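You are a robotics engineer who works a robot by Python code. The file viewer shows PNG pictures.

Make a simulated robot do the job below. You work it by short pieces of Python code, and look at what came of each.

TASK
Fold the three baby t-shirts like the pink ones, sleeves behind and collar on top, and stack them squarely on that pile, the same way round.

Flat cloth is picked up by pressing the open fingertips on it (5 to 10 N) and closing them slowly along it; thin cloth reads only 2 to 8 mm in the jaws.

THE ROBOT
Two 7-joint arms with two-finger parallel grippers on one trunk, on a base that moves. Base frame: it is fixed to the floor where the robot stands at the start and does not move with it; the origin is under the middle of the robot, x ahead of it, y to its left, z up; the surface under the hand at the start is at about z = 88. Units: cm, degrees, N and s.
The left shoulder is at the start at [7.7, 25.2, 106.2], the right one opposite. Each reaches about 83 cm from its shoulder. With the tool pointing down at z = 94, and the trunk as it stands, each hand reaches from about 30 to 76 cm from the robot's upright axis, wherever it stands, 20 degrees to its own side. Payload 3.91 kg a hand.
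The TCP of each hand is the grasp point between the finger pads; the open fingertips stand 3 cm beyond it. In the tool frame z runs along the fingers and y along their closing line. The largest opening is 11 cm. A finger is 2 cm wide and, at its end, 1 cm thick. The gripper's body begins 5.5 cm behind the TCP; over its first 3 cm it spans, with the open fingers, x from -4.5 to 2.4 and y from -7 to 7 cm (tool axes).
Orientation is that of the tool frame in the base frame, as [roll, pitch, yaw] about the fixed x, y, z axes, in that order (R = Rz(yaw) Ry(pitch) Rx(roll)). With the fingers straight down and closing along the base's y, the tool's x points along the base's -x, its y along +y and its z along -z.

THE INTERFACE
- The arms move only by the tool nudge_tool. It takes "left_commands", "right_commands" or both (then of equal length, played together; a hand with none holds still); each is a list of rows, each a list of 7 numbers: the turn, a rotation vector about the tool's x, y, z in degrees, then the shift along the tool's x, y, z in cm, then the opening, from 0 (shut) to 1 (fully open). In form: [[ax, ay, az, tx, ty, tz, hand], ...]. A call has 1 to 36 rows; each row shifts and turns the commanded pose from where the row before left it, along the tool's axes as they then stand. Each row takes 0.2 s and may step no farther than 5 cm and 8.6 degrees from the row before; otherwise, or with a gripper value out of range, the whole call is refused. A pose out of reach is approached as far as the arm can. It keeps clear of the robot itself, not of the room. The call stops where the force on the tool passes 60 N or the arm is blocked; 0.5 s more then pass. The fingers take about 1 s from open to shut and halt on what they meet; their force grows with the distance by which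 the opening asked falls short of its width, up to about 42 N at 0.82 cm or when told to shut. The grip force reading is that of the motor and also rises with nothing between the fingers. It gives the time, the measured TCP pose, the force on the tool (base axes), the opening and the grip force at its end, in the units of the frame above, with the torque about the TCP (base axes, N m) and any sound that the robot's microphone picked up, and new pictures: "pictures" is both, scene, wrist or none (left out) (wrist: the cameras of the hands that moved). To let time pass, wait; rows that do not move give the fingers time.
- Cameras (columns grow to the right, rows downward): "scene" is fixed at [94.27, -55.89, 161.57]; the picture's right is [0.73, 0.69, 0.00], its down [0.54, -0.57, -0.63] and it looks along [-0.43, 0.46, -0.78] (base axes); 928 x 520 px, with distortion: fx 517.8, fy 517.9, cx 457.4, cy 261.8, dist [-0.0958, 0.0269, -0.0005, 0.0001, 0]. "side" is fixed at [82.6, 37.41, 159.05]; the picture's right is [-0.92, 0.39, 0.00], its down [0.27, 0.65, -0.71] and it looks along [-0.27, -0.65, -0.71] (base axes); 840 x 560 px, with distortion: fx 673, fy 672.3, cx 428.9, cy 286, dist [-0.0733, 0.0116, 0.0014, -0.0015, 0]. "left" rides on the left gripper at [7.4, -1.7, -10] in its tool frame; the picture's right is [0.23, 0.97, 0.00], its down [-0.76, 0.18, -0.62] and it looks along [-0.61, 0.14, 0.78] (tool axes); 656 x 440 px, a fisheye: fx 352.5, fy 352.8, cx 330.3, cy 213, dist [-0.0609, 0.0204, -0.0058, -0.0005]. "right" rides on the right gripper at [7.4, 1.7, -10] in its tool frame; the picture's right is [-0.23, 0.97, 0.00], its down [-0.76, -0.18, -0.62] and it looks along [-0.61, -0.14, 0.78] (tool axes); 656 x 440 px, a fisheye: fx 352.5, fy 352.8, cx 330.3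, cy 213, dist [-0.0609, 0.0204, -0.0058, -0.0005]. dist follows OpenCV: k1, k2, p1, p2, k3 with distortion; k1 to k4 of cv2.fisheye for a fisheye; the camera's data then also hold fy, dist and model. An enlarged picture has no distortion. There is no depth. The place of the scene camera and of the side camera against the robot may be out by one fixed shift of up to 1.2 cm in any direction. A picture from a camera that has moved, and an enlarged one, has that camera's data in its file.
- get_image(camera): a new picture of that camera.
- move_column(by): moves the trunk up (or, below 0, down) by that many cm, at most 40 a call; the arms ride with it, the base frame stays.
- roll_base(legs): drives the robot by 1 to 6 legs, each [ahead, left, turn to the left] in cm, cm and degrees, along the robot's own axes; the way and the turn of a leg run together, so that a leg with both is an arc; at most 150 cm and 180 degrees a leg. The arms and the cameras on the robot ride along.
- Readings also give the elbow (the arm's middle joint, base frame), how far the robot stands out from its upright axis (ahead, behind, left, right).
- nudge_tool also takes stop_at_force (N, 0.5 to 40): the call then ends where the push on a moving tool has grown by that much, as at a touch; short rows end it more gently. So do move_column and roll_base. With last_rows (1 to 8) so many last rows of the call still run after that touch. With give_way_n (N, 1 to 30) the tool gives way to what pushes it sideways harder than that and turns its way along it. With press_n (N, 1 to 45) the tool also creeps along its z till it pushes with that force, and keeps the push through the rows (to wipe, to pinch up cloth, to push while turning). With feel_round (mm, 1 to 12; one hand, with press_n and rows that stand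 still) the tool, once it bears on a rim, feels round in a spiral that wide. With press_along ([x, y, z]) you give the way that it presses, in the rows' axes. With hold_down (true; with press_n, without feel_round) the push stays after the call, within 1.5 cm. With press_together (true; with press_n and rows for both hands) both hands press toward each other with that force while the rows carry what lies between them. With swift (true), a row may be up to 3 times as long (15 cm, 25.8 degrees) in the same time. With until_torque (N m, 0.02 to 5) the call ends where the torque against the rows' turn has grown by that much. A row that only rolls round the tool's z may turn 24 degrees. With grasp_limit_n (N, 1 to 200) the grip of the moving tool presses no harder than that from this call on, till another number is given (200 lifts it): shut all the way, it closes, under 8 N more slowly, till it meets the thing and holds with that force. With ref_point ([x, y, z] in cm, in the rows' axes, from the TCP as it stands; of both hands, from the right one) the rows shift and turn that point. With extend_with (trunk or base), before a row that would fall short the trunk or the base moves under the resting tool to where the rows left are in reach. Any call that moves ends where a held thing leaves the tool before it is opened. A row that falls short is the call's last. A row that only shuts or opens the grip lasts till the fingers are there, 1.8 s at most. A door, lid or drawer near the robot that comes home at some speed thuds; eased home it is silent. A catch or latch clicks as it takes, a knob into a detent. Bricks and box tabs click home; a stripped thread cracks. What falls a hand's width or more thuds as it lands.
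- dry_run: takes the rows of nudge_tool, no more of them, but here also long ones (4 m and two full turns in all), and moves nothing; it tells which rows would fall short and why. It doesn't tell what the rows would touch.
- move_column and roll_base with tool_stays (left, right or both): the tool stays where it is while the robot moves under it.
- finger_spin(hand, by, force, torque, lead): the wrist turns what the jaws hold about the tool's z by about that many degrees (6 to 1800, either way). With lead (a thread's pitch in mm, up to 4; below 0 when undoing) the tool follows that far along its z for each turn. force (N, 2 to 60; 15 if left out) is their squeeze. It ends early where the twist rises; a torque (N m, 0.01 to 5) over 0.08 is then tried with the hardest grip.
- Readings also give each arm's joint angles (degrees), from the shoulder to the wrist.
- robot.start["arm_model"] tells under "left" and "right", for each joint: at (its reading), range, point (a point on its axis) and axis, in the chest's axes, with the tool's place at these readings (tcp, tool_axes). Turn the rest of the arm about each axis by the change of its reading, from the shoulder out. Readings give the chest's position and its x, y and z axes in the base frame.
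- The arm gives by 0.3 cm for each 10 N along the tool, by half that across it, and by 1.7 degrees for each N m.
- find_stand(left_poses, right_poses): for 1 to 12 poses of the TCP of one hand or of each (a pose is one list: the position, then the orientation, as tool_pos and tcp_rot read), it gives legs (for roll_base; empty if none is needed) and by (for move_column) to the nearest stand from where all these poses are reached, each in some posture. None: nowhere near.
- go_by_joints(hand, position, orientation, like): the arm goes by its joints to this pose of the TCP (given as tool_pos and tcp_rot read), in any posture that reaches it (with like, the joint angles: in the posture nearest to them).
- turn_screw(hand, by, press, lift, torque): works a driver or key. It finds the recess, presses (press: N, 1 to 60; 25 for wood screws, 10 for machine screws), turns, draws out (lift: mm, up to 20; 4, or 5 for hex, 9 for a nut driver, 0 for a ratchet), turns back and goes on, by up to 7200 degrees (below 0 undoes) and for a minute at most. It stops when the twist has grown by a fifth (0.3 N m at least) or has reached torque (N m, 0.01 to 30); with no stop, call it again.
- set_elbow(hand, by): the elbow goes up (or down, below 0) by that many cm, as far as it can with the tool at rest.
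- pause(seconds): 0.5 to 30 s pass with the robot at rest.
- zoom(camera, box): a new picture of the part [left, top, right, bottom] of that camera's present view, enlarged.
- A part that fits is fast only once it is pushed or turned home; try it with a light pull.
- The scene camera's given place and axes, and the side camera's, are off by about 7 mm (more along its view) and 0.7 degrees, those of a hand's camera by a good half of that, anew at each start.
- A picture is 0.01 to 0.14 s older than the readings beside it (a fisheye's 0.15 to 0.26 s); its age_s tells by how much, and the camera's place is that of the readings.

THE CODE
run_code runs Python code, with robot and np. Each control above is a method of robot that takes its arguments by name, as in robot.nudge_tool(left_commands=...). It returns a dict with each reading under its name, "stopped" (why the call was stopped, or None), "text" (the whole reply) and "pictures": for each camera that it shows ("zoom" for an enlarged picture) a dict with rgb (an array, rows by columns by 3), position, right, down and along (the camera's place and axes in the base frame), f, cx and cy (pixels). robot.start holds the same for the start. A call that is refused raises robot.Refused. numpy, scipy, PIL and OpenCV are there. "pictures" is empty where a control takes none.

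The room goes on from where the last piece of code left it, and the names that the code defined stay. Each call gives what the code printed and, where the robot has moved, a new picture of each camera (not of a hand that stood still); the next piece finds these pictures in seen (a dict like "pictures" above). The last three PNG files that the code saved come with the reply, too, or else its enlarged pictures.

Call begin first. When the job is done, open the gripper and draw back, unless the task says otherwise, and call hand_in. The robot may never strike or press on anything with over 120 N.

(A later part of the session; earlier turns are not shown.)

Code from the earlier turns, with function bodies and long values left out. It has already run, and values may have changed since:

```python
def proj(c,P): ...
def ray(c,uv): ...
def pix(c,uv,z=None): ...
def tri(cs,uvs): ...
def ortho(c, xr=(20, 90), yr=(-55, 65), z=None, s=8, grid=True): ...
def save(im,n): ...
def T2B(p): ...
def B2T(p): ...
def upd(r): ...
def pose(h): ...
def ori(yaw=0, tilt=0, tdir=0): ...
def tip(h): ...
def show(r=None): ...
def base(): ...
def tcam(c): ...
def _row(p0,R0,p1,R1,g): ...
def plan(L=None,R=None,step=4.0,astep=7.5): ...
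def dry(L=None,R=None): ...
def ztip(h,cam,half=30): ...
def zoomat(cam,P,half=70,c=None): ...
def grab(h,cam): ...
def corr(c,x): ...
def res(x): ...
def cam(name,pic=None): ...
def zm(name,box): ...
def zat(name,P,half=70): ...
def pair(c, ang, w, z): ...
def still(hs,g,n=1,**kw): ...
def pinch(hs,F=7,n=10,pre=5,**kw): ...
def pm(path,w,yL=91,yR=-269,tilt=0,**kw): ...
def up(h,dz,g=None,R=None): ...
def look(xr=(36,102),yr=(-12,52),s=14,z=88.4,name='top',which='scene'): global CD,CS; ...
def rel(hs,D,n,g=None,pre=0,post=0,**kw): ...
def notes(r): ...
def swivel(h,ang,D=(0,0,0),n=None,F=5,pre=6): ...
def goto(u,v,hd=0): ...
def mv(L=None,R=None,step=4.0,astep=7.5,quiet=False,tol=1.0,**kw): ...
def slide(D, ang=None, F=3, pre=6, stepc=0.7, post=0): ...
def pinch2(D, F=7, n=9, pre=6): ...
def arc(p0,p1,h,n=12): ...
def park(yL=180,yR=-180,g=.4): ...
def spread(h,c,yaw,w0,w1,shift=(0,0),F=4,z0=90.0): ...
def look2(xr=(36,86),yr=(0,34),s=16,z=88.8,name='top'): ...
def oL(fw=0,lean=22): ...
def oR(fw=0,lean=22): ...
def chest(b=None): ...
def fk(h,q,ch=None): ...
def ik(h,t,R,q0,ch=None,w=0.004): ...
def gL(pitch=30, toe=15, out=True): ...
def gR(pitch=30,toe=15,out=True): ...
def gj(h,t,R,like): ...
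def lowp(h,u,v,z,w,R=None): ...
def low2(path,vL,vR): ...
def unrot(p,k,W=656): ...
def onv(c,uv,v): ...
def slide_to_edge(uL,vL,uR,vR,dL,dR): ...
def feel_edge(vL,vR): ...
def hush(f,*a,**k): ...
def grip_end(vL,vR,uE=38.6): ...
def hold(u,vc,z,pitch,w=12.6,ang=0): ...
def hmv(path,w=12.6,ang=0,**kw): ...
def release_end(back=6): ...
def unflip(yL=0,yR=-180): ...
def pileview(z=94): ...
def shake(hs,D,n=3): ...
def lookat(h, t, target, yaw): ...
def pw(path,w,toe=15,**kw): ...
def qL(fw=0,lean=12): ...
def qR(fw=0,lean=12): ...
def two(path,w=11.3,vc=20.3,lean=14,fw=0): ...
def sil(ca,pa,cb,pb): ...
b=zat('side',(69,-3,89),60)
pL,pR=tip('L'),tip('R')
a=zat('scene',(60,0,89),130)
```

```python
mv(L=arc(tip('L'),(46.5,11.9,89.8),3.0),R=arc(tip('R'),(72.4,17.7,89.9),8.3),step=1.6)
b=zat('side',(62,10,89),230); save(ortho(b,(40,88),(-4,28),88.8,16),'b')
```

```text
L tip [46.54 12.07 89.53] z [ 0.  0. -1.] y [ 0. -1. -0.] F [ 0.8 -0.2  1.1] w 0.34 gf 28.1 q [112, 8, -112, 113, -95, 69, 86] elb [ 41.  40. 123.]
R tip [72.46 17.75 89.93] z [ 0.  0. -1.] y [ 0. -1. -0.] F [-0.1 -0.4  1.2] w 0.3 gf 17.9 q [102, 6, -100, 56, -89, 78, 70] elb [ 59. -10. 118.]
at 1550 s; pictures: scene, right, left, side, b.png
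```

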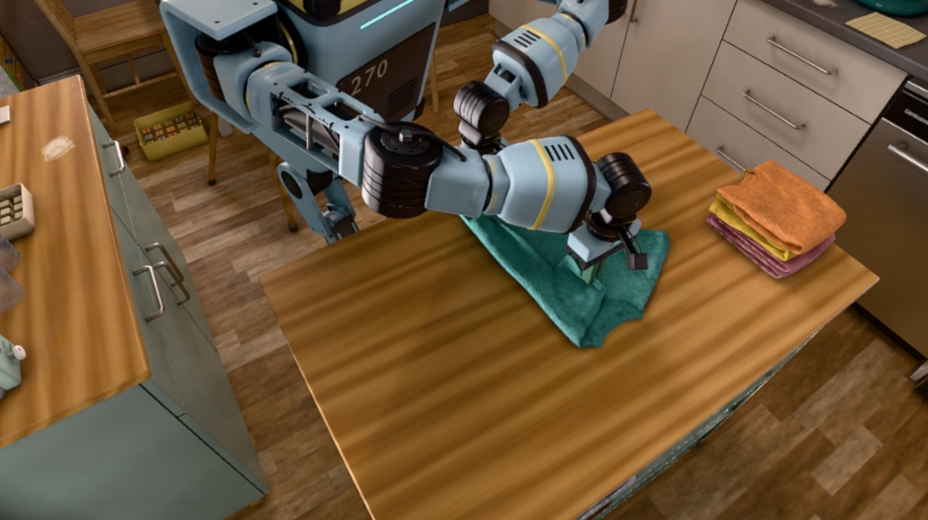

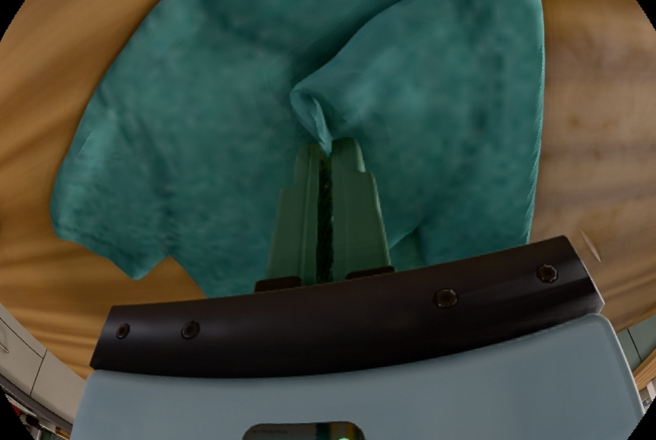

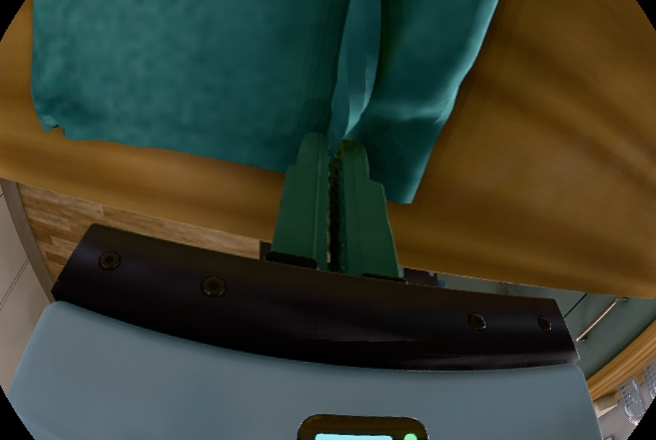

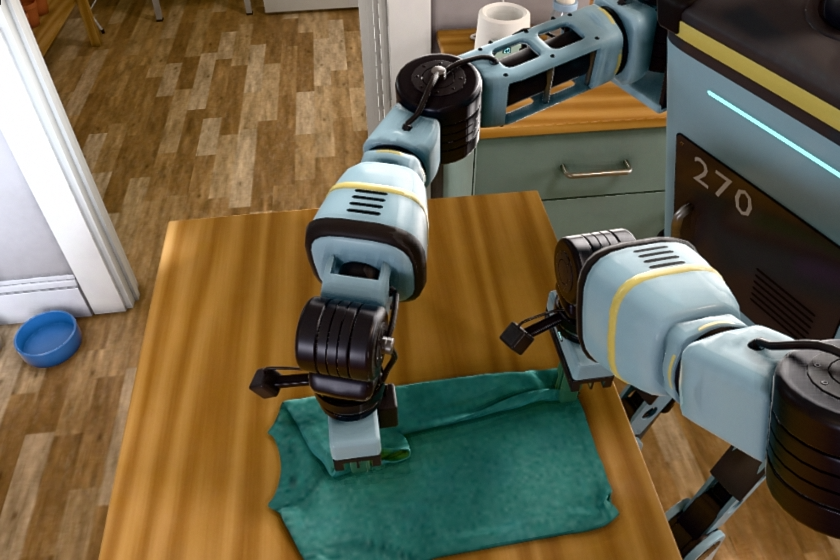

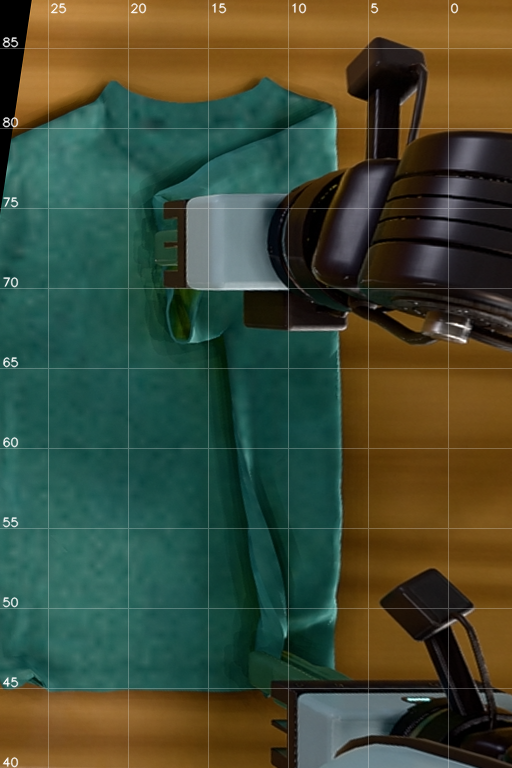

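```python
rel('LR',[(0,.4,0),(0,.6,0)],2)
rel('LR',[(0,1.0,0),(0,1.2,0)],4,g=.24,post=2)
rel('LR',[(0,2.8,-.1),(0,3.0,0)],6)
mv(L=up('L',7),R=up('R',7),step=2,quiet=True)
park(180,-180,.3)
goto(17,30,-20)
look((36,92),(-4,46),16,z=88.8);
```

```text
L tip [46.56 12.35 89.71] z [ 0.  0. -1.] y [ 0. -1. -0.] F [0.2 0.5 0. ] w 0.34 gf 28.2 q [112, 8, -112, 114, -95, 68, 85] elb [ 42.  40. 123.]
R tip [72.58 18.3  89.67] z [ 0.  0. -1.] y [ 0. -1. -0.] F [0.1 0.  0.4] w 0.3 gf 17.3 q [101, 5, -100, 54, -89, 78, 70] elb [ 59.  -9. 118.]
L tip [46.65 13.36 89.71] z [ 0.  0. -1.] y [ 0. -1. -0.] F [ 0.1  0.2 -0.1] w 2.65 gf 0.2 q [112, 10, -112, 114, -95, 68, 85] elb [ 41.  41. 123.]
R tip [72.39 19.55 89.84] z [ 0.  0. -1.] y [ 0. -1. -0.] F [-0.   1.2 -0.7] w 2.59 gf 0.1 q [101, 2, -99, 50, -89, 79, 68] elb [ 58.  -7. 118.]
L tip [46.55 16.06 89.43] z [ 0.  0. -1.] y [ 0. -1. -0.] F [ 0.9 -0.5 -0.5] w 2.65 gf 0.1 q [112, 15, -114, 116, -96, 68, 82] elb [ 40.  44. 123.]
R tip [72.44 22.48 89.97] z [ 0.  0. -1.] y [ 0. -1. -0.] F [-0.9  1.4 -0.5] w 2.59 gf 0.0 q [100, -6, -99, 38, -88, 79, 64] elb [ 56.  -3. 117.]
base(T) [17.7 30. ] head -19.4 chest [ 18.9  29.5 122.4] [0.7934, -0.5376, -0.2854] trunk [-47.3, 4.1] out [47.6, 28.0, 63.0, 63.9]
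at 1564 s; pictures: scene, right, left, side, top.png
```

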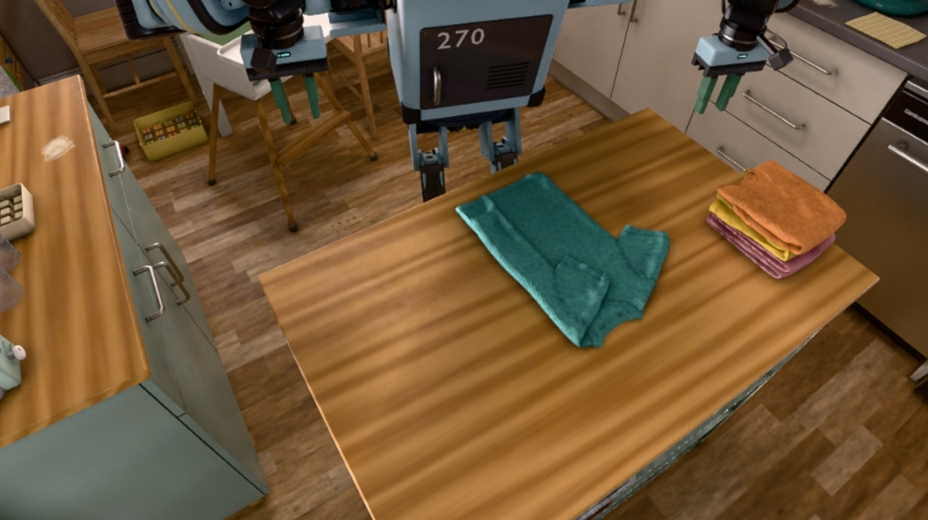

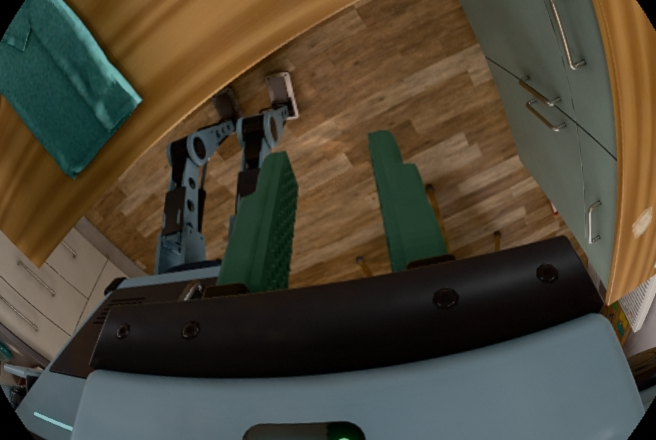

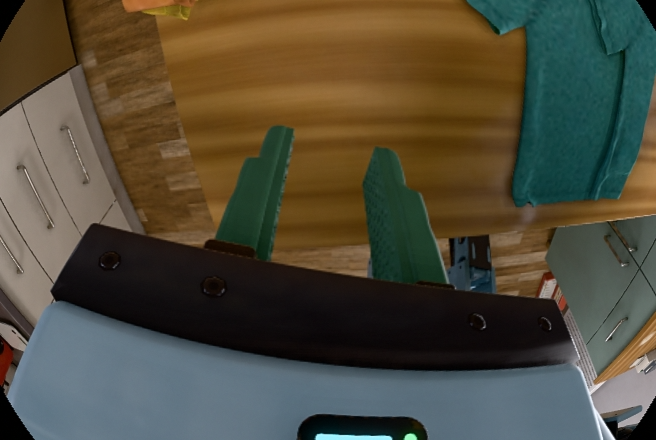

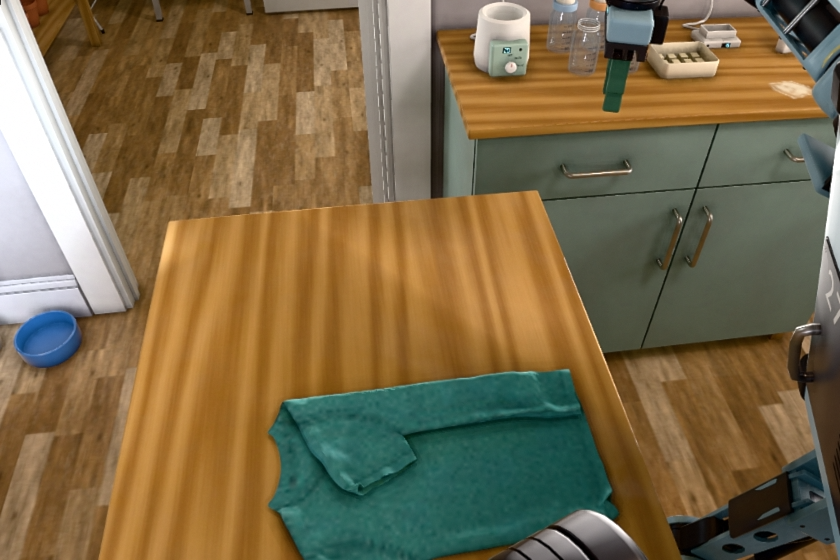

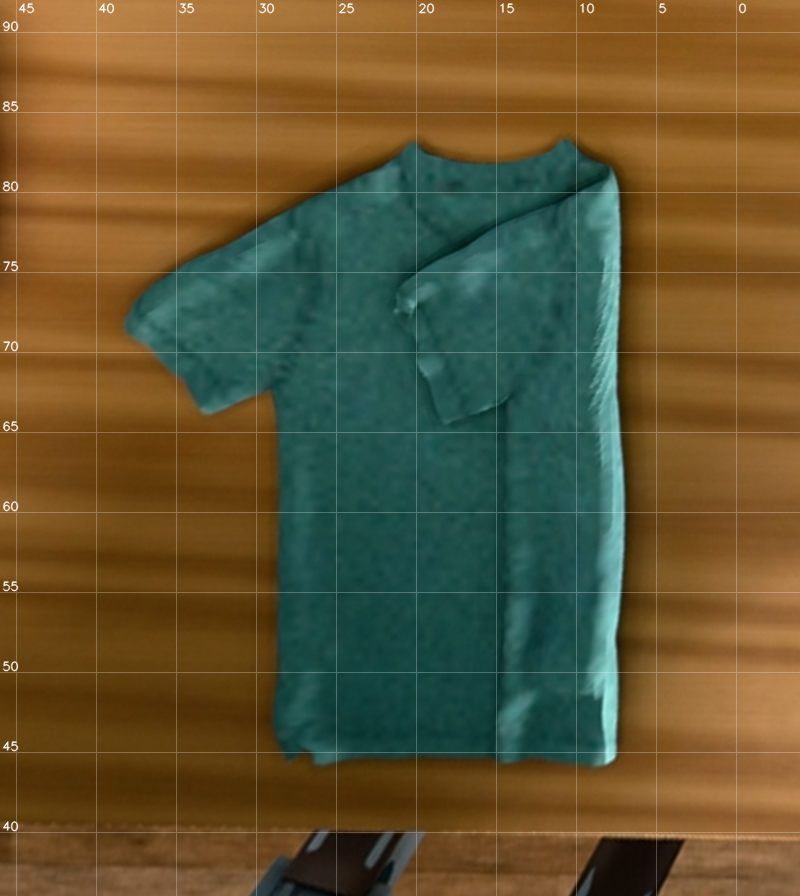

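```python
mv(R=[((44,14,104),ori(-180),.24),((46.8,28.2,97),),((46.8,28.2,89.8),)],L=[((68,40,108),ori(180),.35),((72.0,37.0,99),),((72.0,37.0,89.8),)],step=3,quiet=True)
pinch2({'R':(0,-1.2),'L':(0,-1.8)},F=7,pre=9)
pL,pR=tip('L'),tip('R'); print(pL,pR)
mv(L=up('L',2),R=up('R',1.5),step=.7)
a=zat('scene',(60,32,89),110); save(a['rgb'],'a')
```

```text
L tip [72.17 35.31 88.23] z [ 0. -0. -1.] y [-0. -1.  0.] F [-0.1  1.7  6. ] w 0.28 gf 10.4 q [109, 40, -113, 95, -90, 68, 74] elb [ 61.  62. 122.]
R tip [46.66 27.12 88.4 ] z [-0.  0. -1.] y [ 0. -1. -0.] F [-0.7  1.2  7.5] w 0.21 gf 42.6 q [102, -1, -107, 108, -100, 76, 91] elb [ 44.  -3. 118.]
[72.16677511 35.3087141  88.23000457] [46.65610606 27.12335933 88.40002285]
L tip [72.08 35.34 89.82] z [-0. -0. -1.] y [ 0. -1.  0.] F [ 0.7 -0.  -0.7] w 0.28 gf 9.9 q [110, 41, -112, 96, -89, 70, 74] elb [ 61.  62. 122.]
R tip [46.73 26.83 89.53] z [-0. -0. -1.] y [ 0. -1.  0.] F [ 0.6 -0.7  0.9] w 0.21 gf 42.0 q [103, -1, -106, 108, -98, 77, 91] elb [ 44.  -3. 119.]
at 1576 s; pictures: scene, right, left, side, a.png
```

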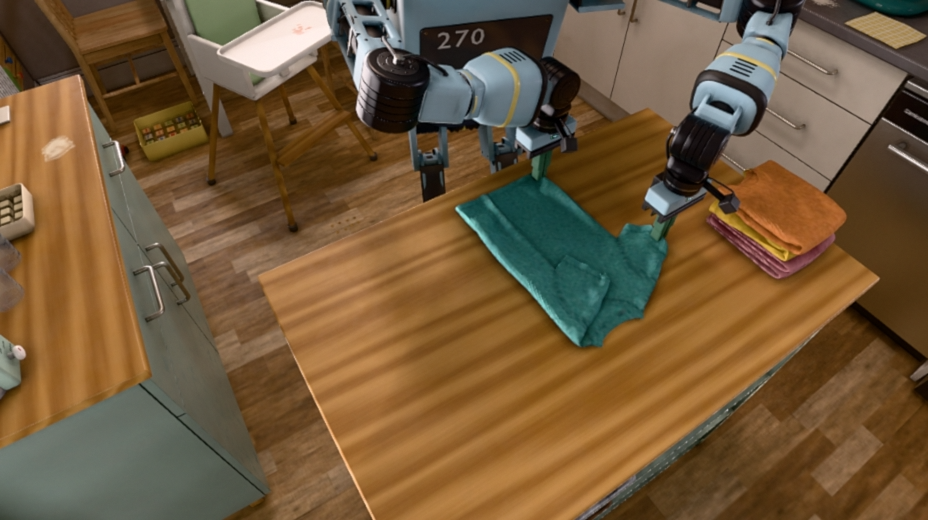

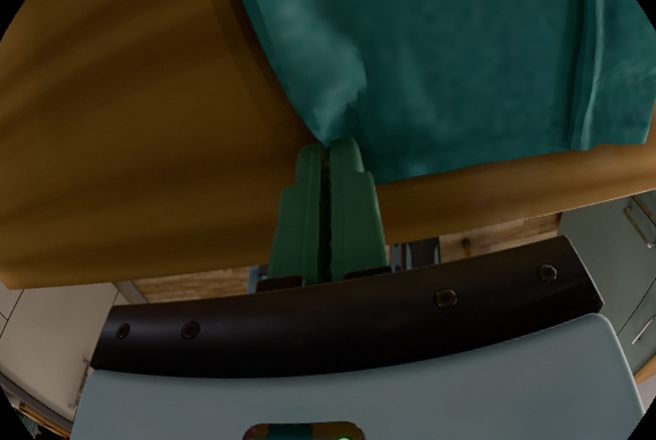

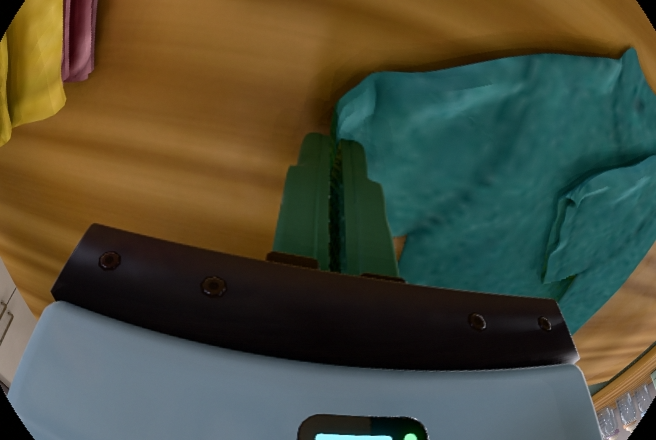

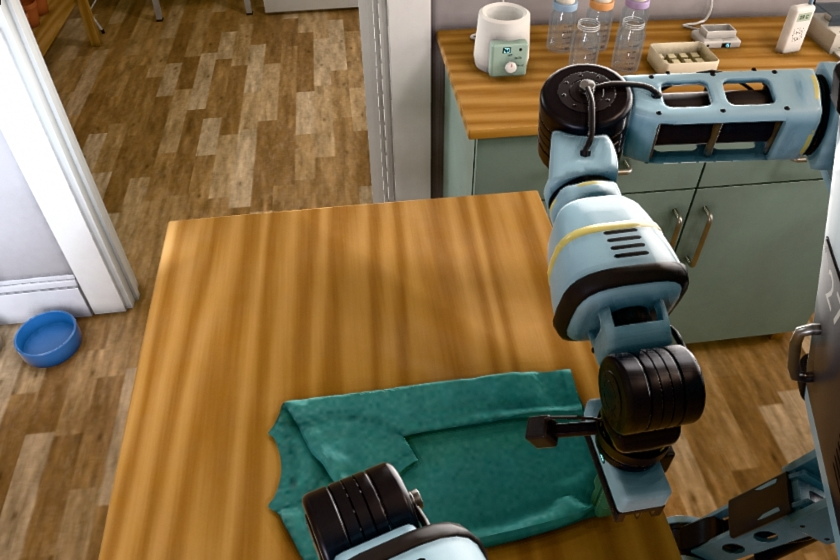

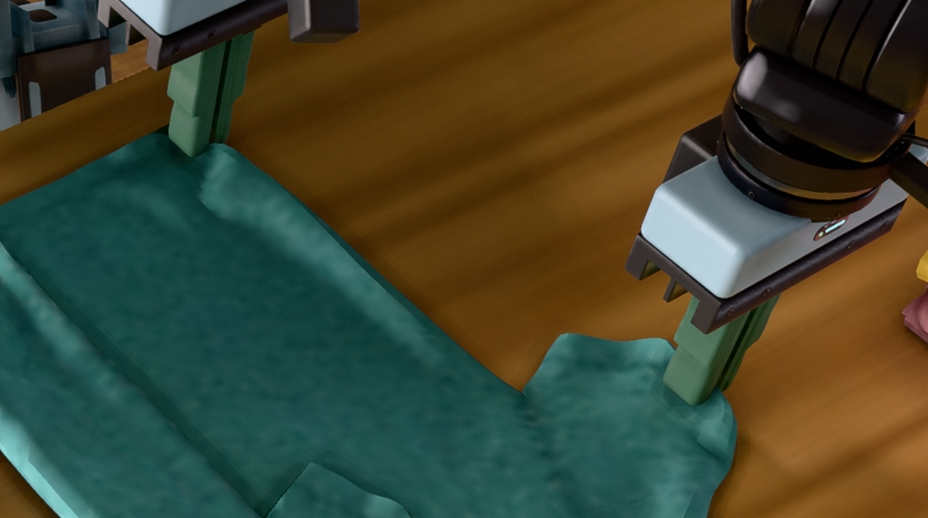

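```python
mv(R=arc(tip('R'),(46.6,19.9,89.7),2.0),L=arc(tip('L'),(72.0,13.7,90.8),8.3),step=1.6)
a=zat('scene',(62,20,89),150); save(ortho(a,(40,88),(2,34),88.8,16),'a')
c=zat('right',(48,21,89),170); save(c['rgb'],'c')
```

```text
L tip [71.99 13.65 90.74] z [-0. -0. -1.] y [ 0. -1.  0.] F [-1.5 -0.4 -0.4] w 0.28 gf 10.5 q [105, 5, -107, 59, -82, 75, 73] elb [ 61.  41. 120.]
R tip [46.58 20.12 89.64] z [-0.01 -0.   -1.  ] y [ 0. -1.  0.] F [-0.3  0.7 -0.1] w 0.21 gf 42.0 q [104, 11, -107, 116, -100, 76, 87] elb [ 42. -10. 119.]
at 1581 s; pictures: scene, right, left, side, a.png, c.png
```

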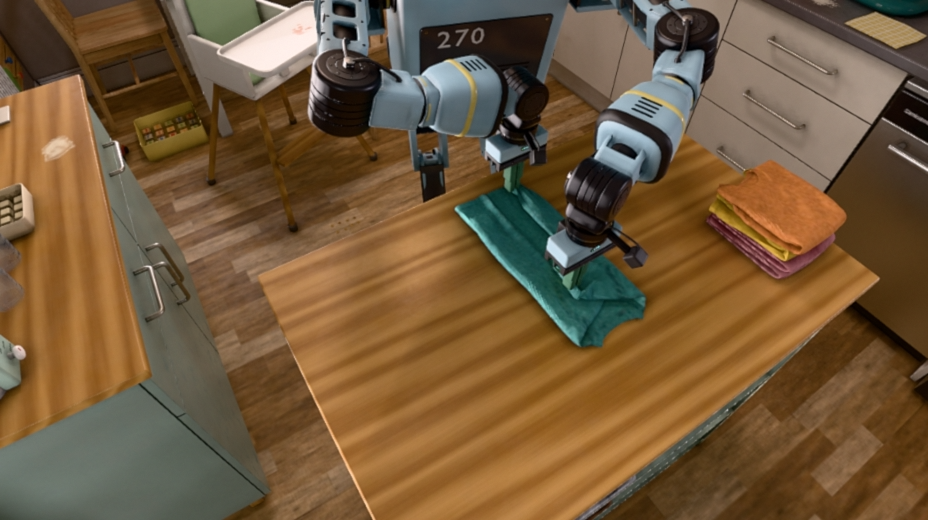

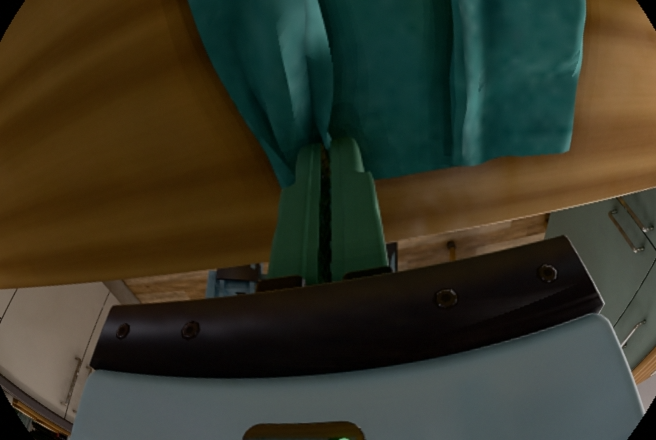

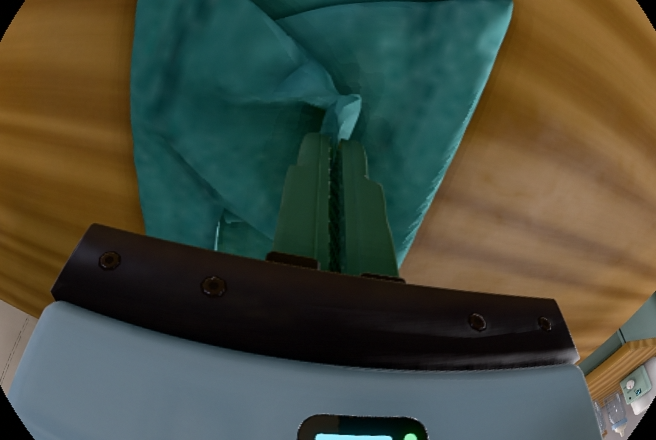

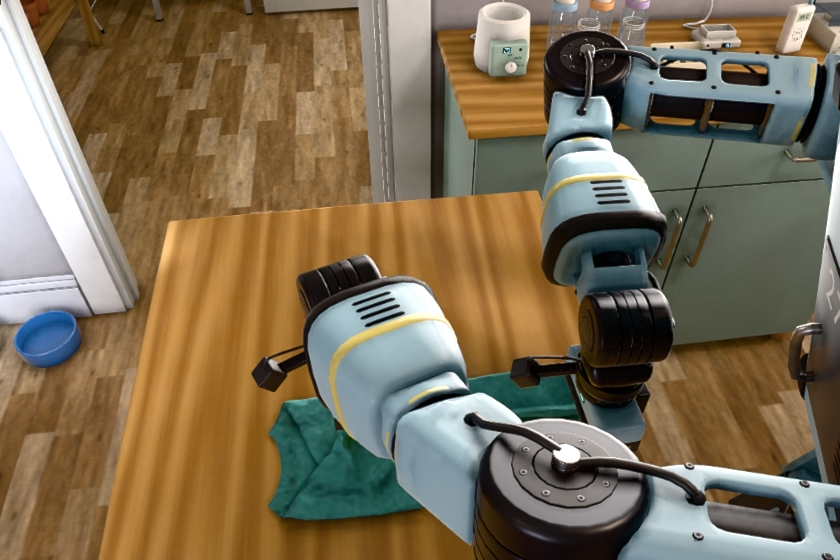

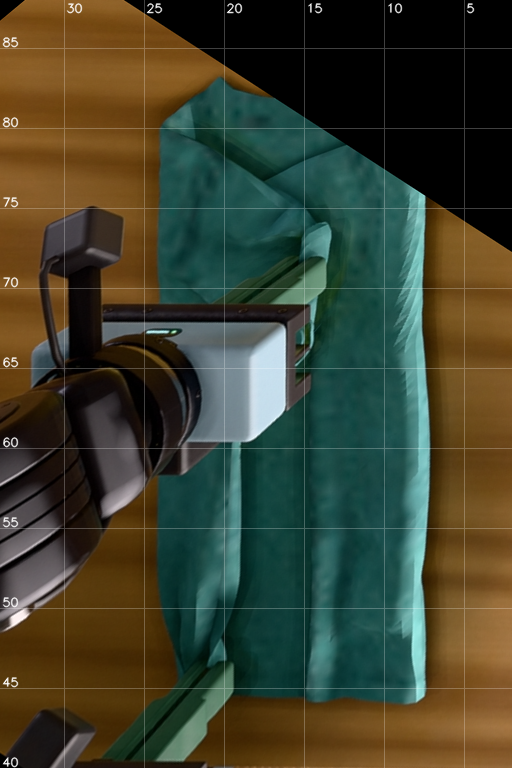

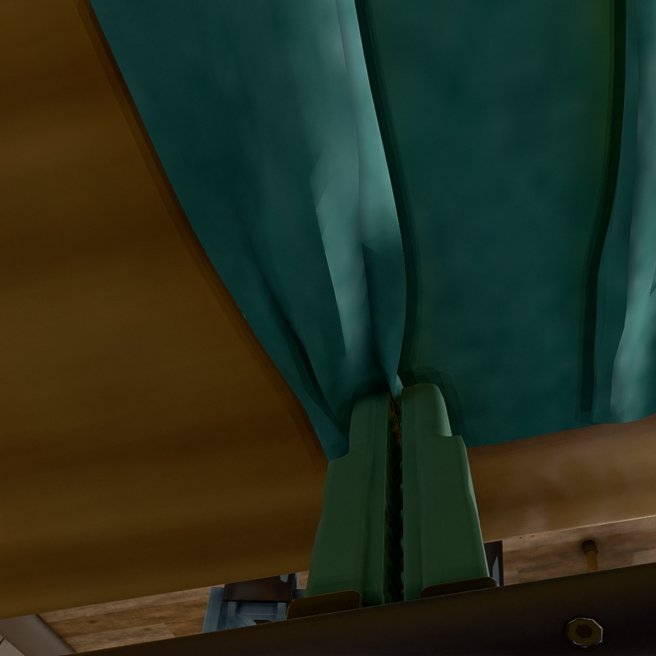

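```python
rel('LR',[(0,-.4,0),(0,0,0)],2)
rel('LR',[(0,-1.2,0),(0,-.7,0)],4,g=.22,post=2)
rel('LR',[(0,-3.0,-.1),(0,-2.5,0)],6)
mv(L=up('L',7),R=up('R',7),step=2,quiet=True)
park(225,-225,.33)
goto(-2,15.6,0)
look((36,92),(-4,36),16,z=89);
b=zat('side',(62,15,89),230); save(ortho(b,(36,92),(-4,36),89,16),'b')
```

```text
L tip [71.89 13.21 90.8 ] z [-0. -0. -1.] y [ 0. -1.  0.] F [ 0.   0.2 -0.7] w 0.28 gf 10.3 q [105, 4, -106, 58, -82, 75, 73] elb [ 60.  41. 120.]
R tip [46.58 20.1  89.64] z [-0. -0. -1.] y [ 0. -1.  0.] F [0.7 0.4 1. ] w 0.21 gf 41.9 q [104, 11, -107, 116, -100, 76, 87] elb [ 42. -10. 119.]
L tip [71.98 12.14 90.87] z [-0.  0. -1.] y [-0. -1. -0.] F [ 0.8 -0.1 -0.2] w 2.4 gf 0.0 q [104, 1, -106, 54, -82, 76, 72] elb [ 60.  40. 120.]
R tip [46.64 19.41 89.72] z [-0.01 -0.   -1.  ] y [ 0. -1.  0.] F [-0.1  0.5 -0.9] w 2.4 gf 0.0 q [104, 12, -107, 116, -100, 76, 86] elb [ 42. -10. 120.]
L tip [71.95  9.05 90.82] z [-0.  0. -1.] y [-0. -1. -0.] F [0.8 0.2 0.3] w 2.4 gf 0.0 q [103, -6, -106, 42, -81, 77, 68] elb [ 57.  36. 119.]
R tip [46.67 16.77 89.57] z [-0. -0. -1.] y [ 0. -1.  0.] F [-0.2 -0.1 -0.4] w 2.4 gf 0.1 q [104, 16, -107, 118, -100, 75, 84] elb [ 41. -12. 120.]
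base(T) [-2.4 15.7] head -0.3 chest [ -0.9  15.9 122.8] [0.9293, -0.2467, -0.2748] trunk [-47.6, 3.8] out [44.4, 28.0, 62.7, 63.7]
at 1595 s; pictures: scene, right, left, side, top.png, b.png
```

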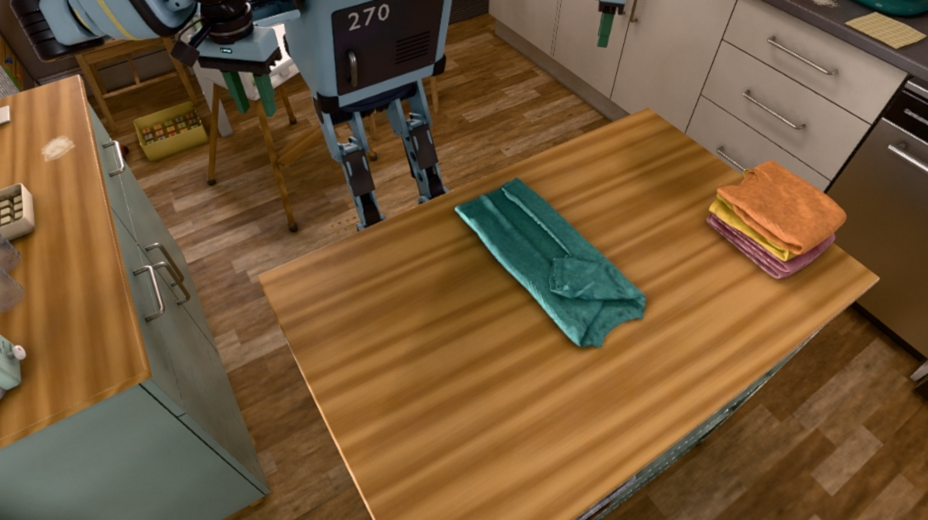

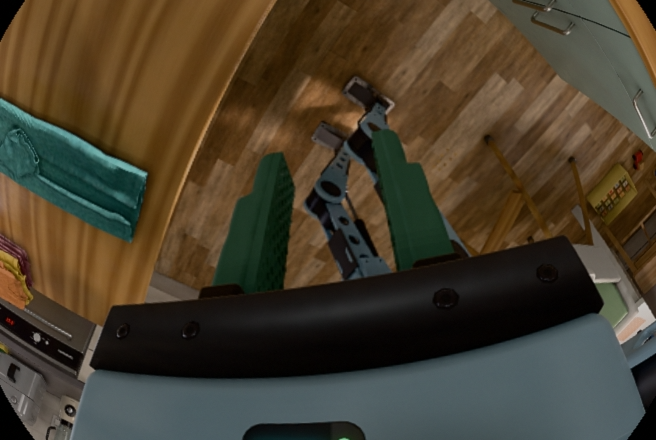

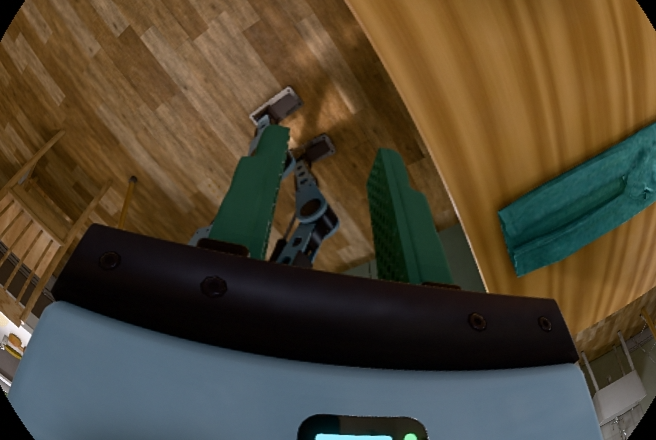

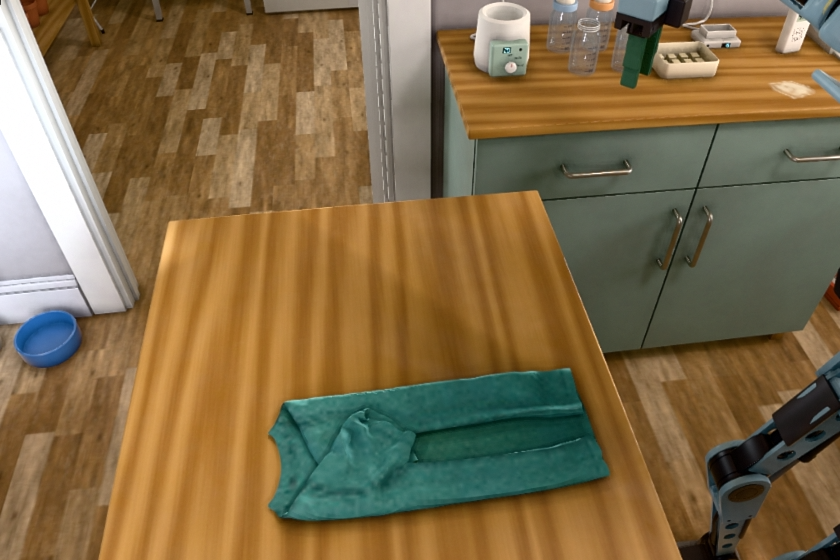

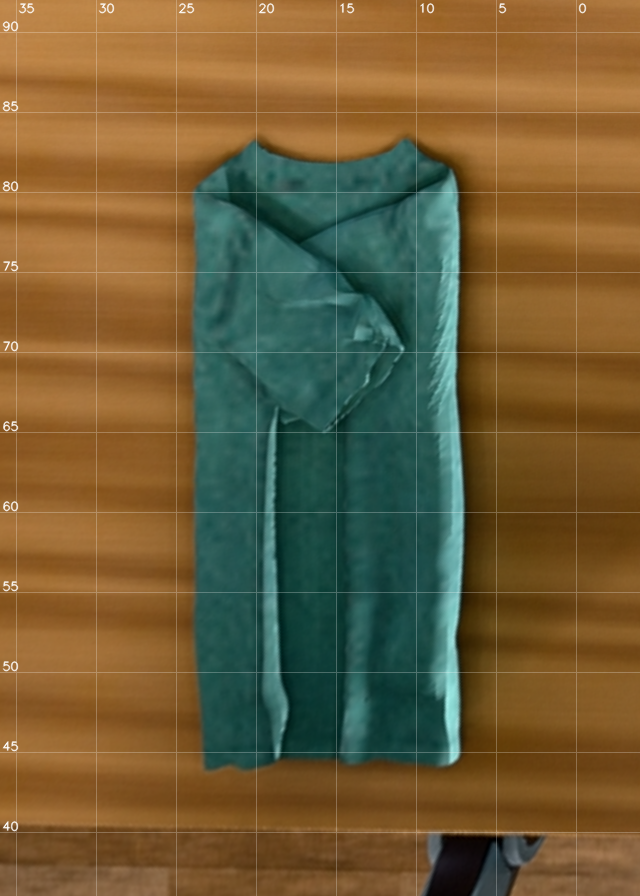

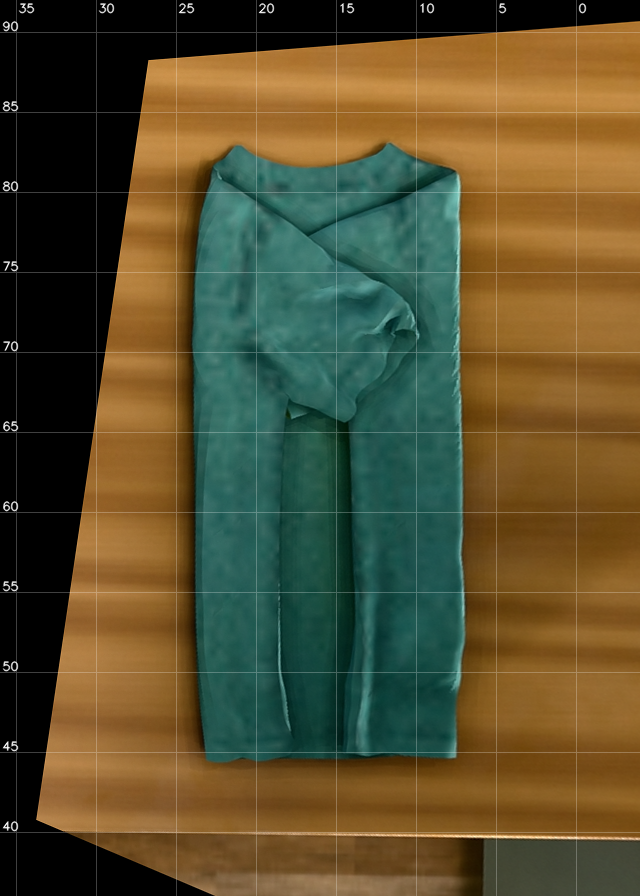

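```python
vc=15.4
WL,WR=two([(42,102),(45.7,94),(45.7,90.2)],w=11.2,vc=vc)
WL=[(*WL[0],.33)]+WL[1:]; WR=[(*WR[0],.33)]+WR[1:]
mv(WL,WR,step=3,quiet=True)
pinch2({'L':(1.7,0),'R':(1.7,0)},F=8,pre=9)
mv(*two([(48,92)],w=11.2,vc=vc),step=.8)
a=zat('scene',(50,15,90),90); save(a['rgb'],'a')
```

```text
L tip [47.21 20.49 88.46] z [ 0.   -0.25 -0.97] y [1.   0.01 0.  ] F [-2.1 -0.2  6.5] w 0.38 gf 41.6 q [104, 23, -109, 88, -85, 57, 154] elb [ 33.  51. 120.]
R tip [47.49 10.41 88.51] z [ 0.01  0.25 -0.97] y [-1.   -0.   -0.01] F [-3.1 -0.4  9. ] w 0.45 gf 42.0 q [101, 24, -105, 88, -88, 60, 152] elb [ 32. -21. 119.]
L tip [48.07 20.98 91.65] z [-0.01 -0.24 -0.97] y [ 1.   -0.01 -0.  ] F [ 0.6 -0.6 -0.2] w 0.38 gf 41.7 q [106, 24, -107, 88, -82, 61, 151] elb [ 33.  51. 122.]
R tip [48.07  9.62 91.67] z [-0.    0.24 -0.97] y [-1.  0.  0.] F [-0.5  1.2 -1. ] w 0.45 gf 42.4 q [104, 25, -103, 88, -85, 64, 151] elb [ 32. -21. 120.]
at 1606 s; pictures: scene, right, left, side, a.png
```

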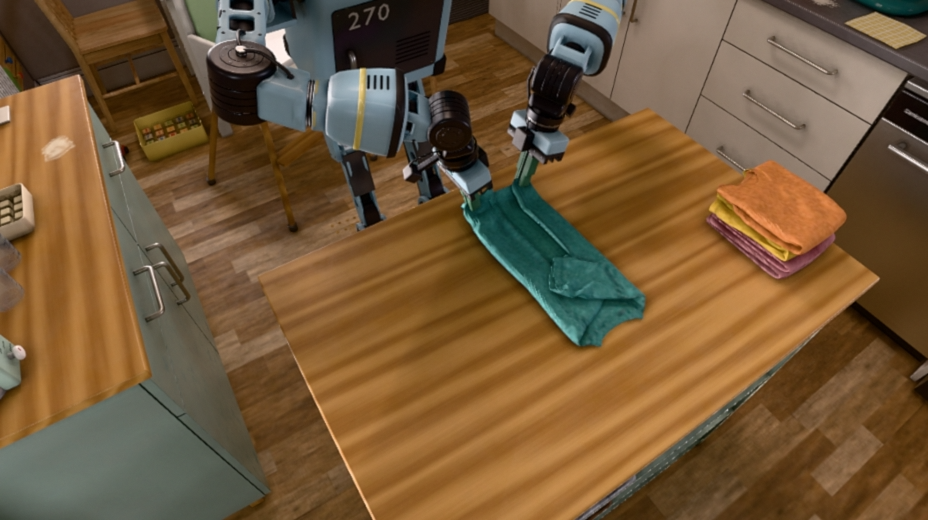

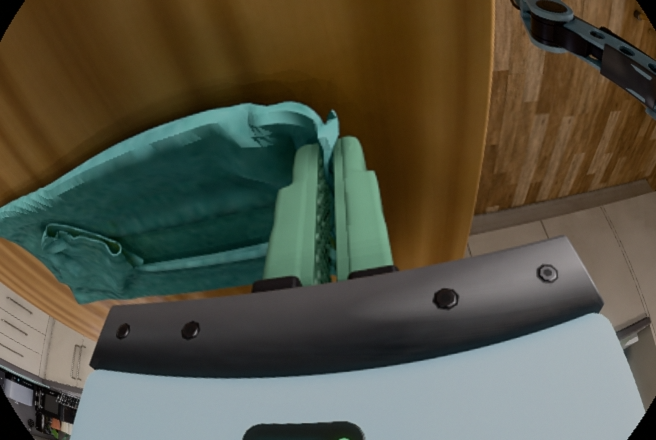

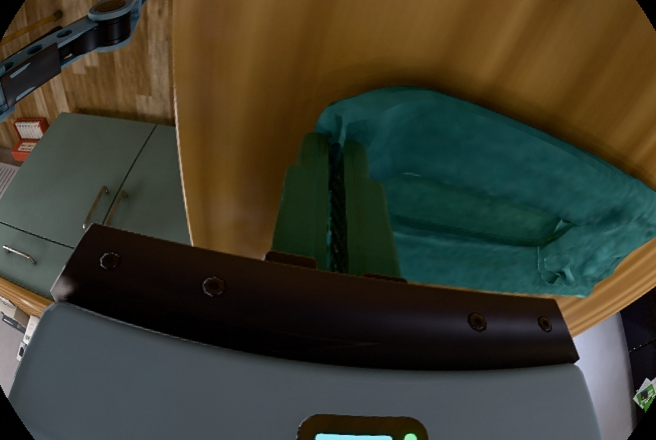

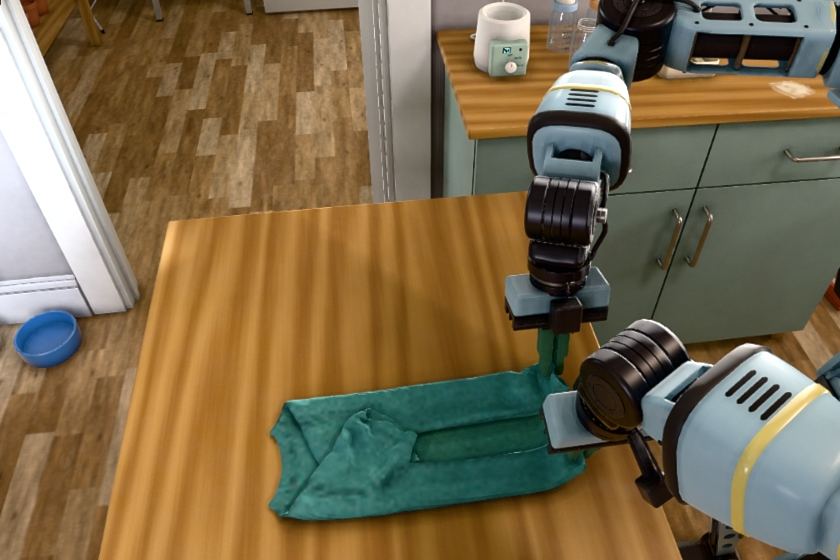

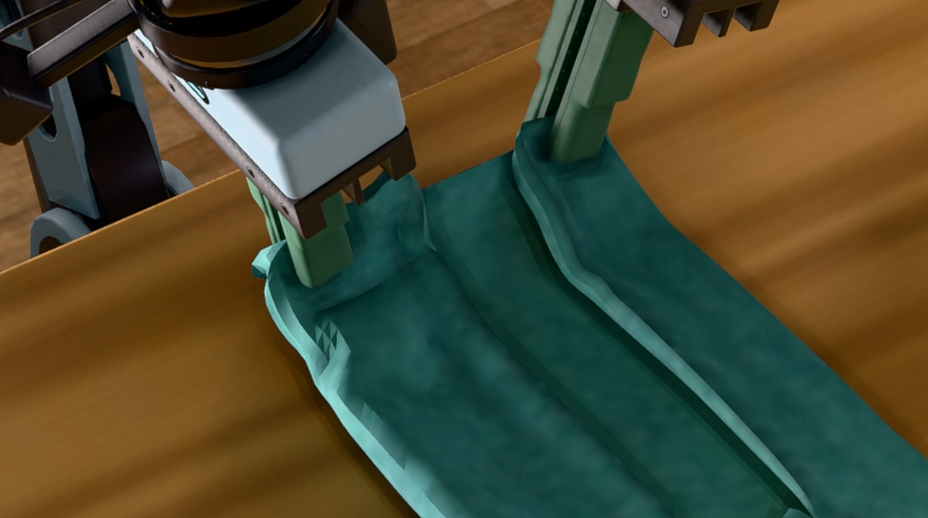

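```python
b=zat('side',(47,15,90),70); save(b['rgb'],'b')
c=zat('right',(48,8,90),130); save(c['rgb'],'c')
d=zat('left',(48,23,90),130); save(d['rgb'],'d')
print(pix(a,[(430,187),(512,152)],88.5),pix(a,[(430,187),(512,152)],91))
```

```text
[[44.67736916 17.35518796 88.5       ]
 [44.8342997  21.28962709 88.5       ]] [[46.73263203 15.72573698 91.        ]
 [46.88422487 19.52635367 91.        ]]
at 1606 s; pictures: b.png, c.png, d.png
```

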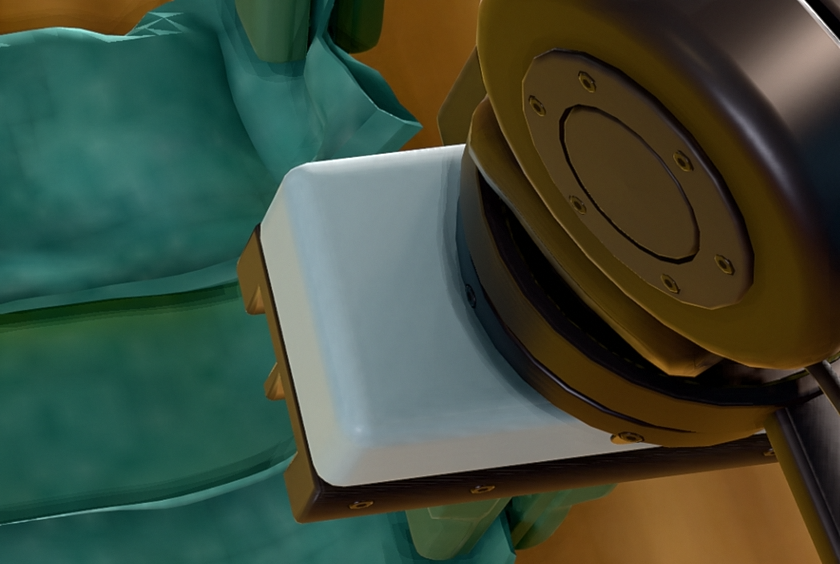

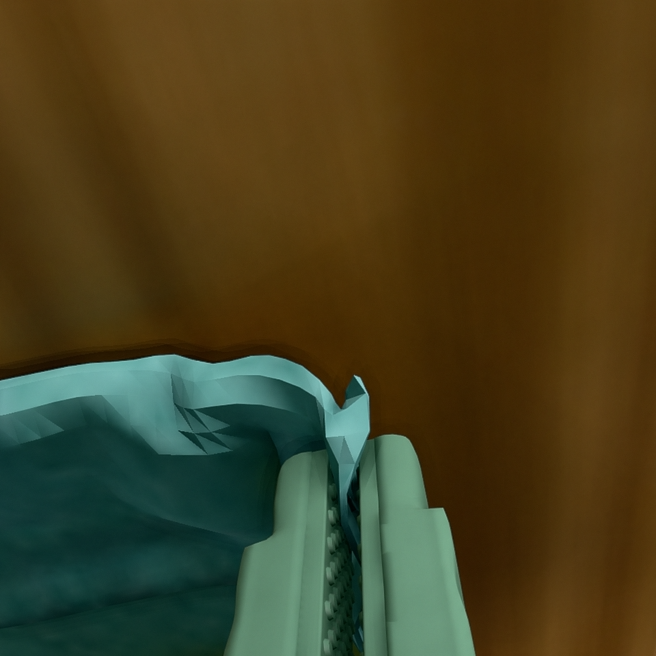

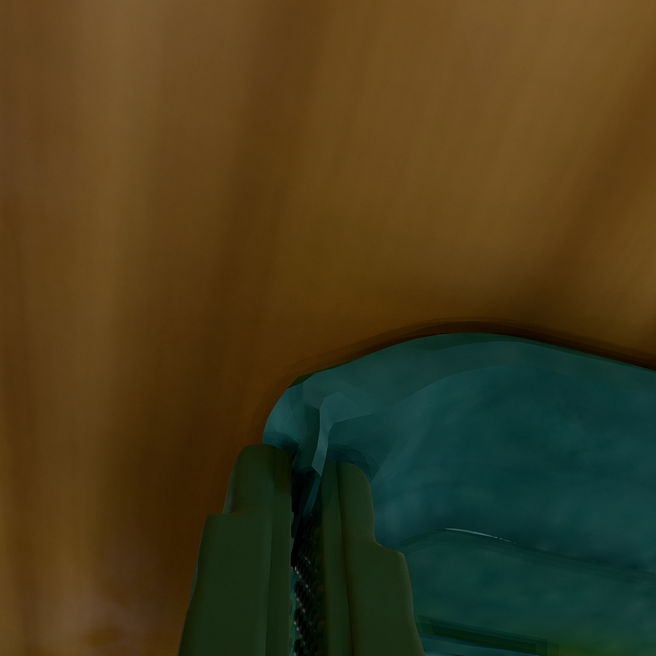

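```python
mv(*two([(47.2,89.6)],w=10.8,vc=vc),step=.8,quiet=True)
rel('LR',(-1.0,0,0),4,g=.25,post=2)
rel('LR',(-3.0,0,-.2),6)
mv(*two([(42,95),(38,103)],w=16,vc=vc),step=2,quiet=True)
a=zat('scene',(50,15,90),90); save(a['rgb'],'a')
b=zat('side',(50,15,90),110); save(ortho(b,(38,62),(2,30),89,28),'b')
```

```text
L tip [46.19 20.7  89.67] z [-0.   -0.24 -0.97] y [ 1. -0. -0.] F [-0.6 -0.1 -0.9] w 2.75 gf 0.0 q [105, 24, -109, 92, -85, 58, 155] elb [ 33.  52. 121.]
R tip [46.11  9.96 89.45] z [-0.01  0.25 -0.97] y [-1.   -0.01  0.01] F [-0.4  1.2  0.6] w 2.78 gf 0.0 q [102, 26, -104, 92, -88, 62, 154] elb [ 32. -21. 119.]
L tip [43.19 20.79 89.51] z [-0.   -0.24 -0.97] y [ 1. -0. -0.] F [-0.2  0.  -1.1] w 2.75 gf 0.0 q [106, 26, -110, 99, -89, 57, 162] elb [ 32.  53. 121.]
R tip [43.2  10.03 89.23] z [-0.01  0.25 -0.97] y [-1.   -0.    0.01] F [-0.1 -0.7 -0.5] w 2.78 gf 0.0 q [102, 28, -105, 99, -91, 61, 160] elb [ 32. -22. 119.]
at 1613 s; pictures: scene, right, left, side, a.png, b.png
```

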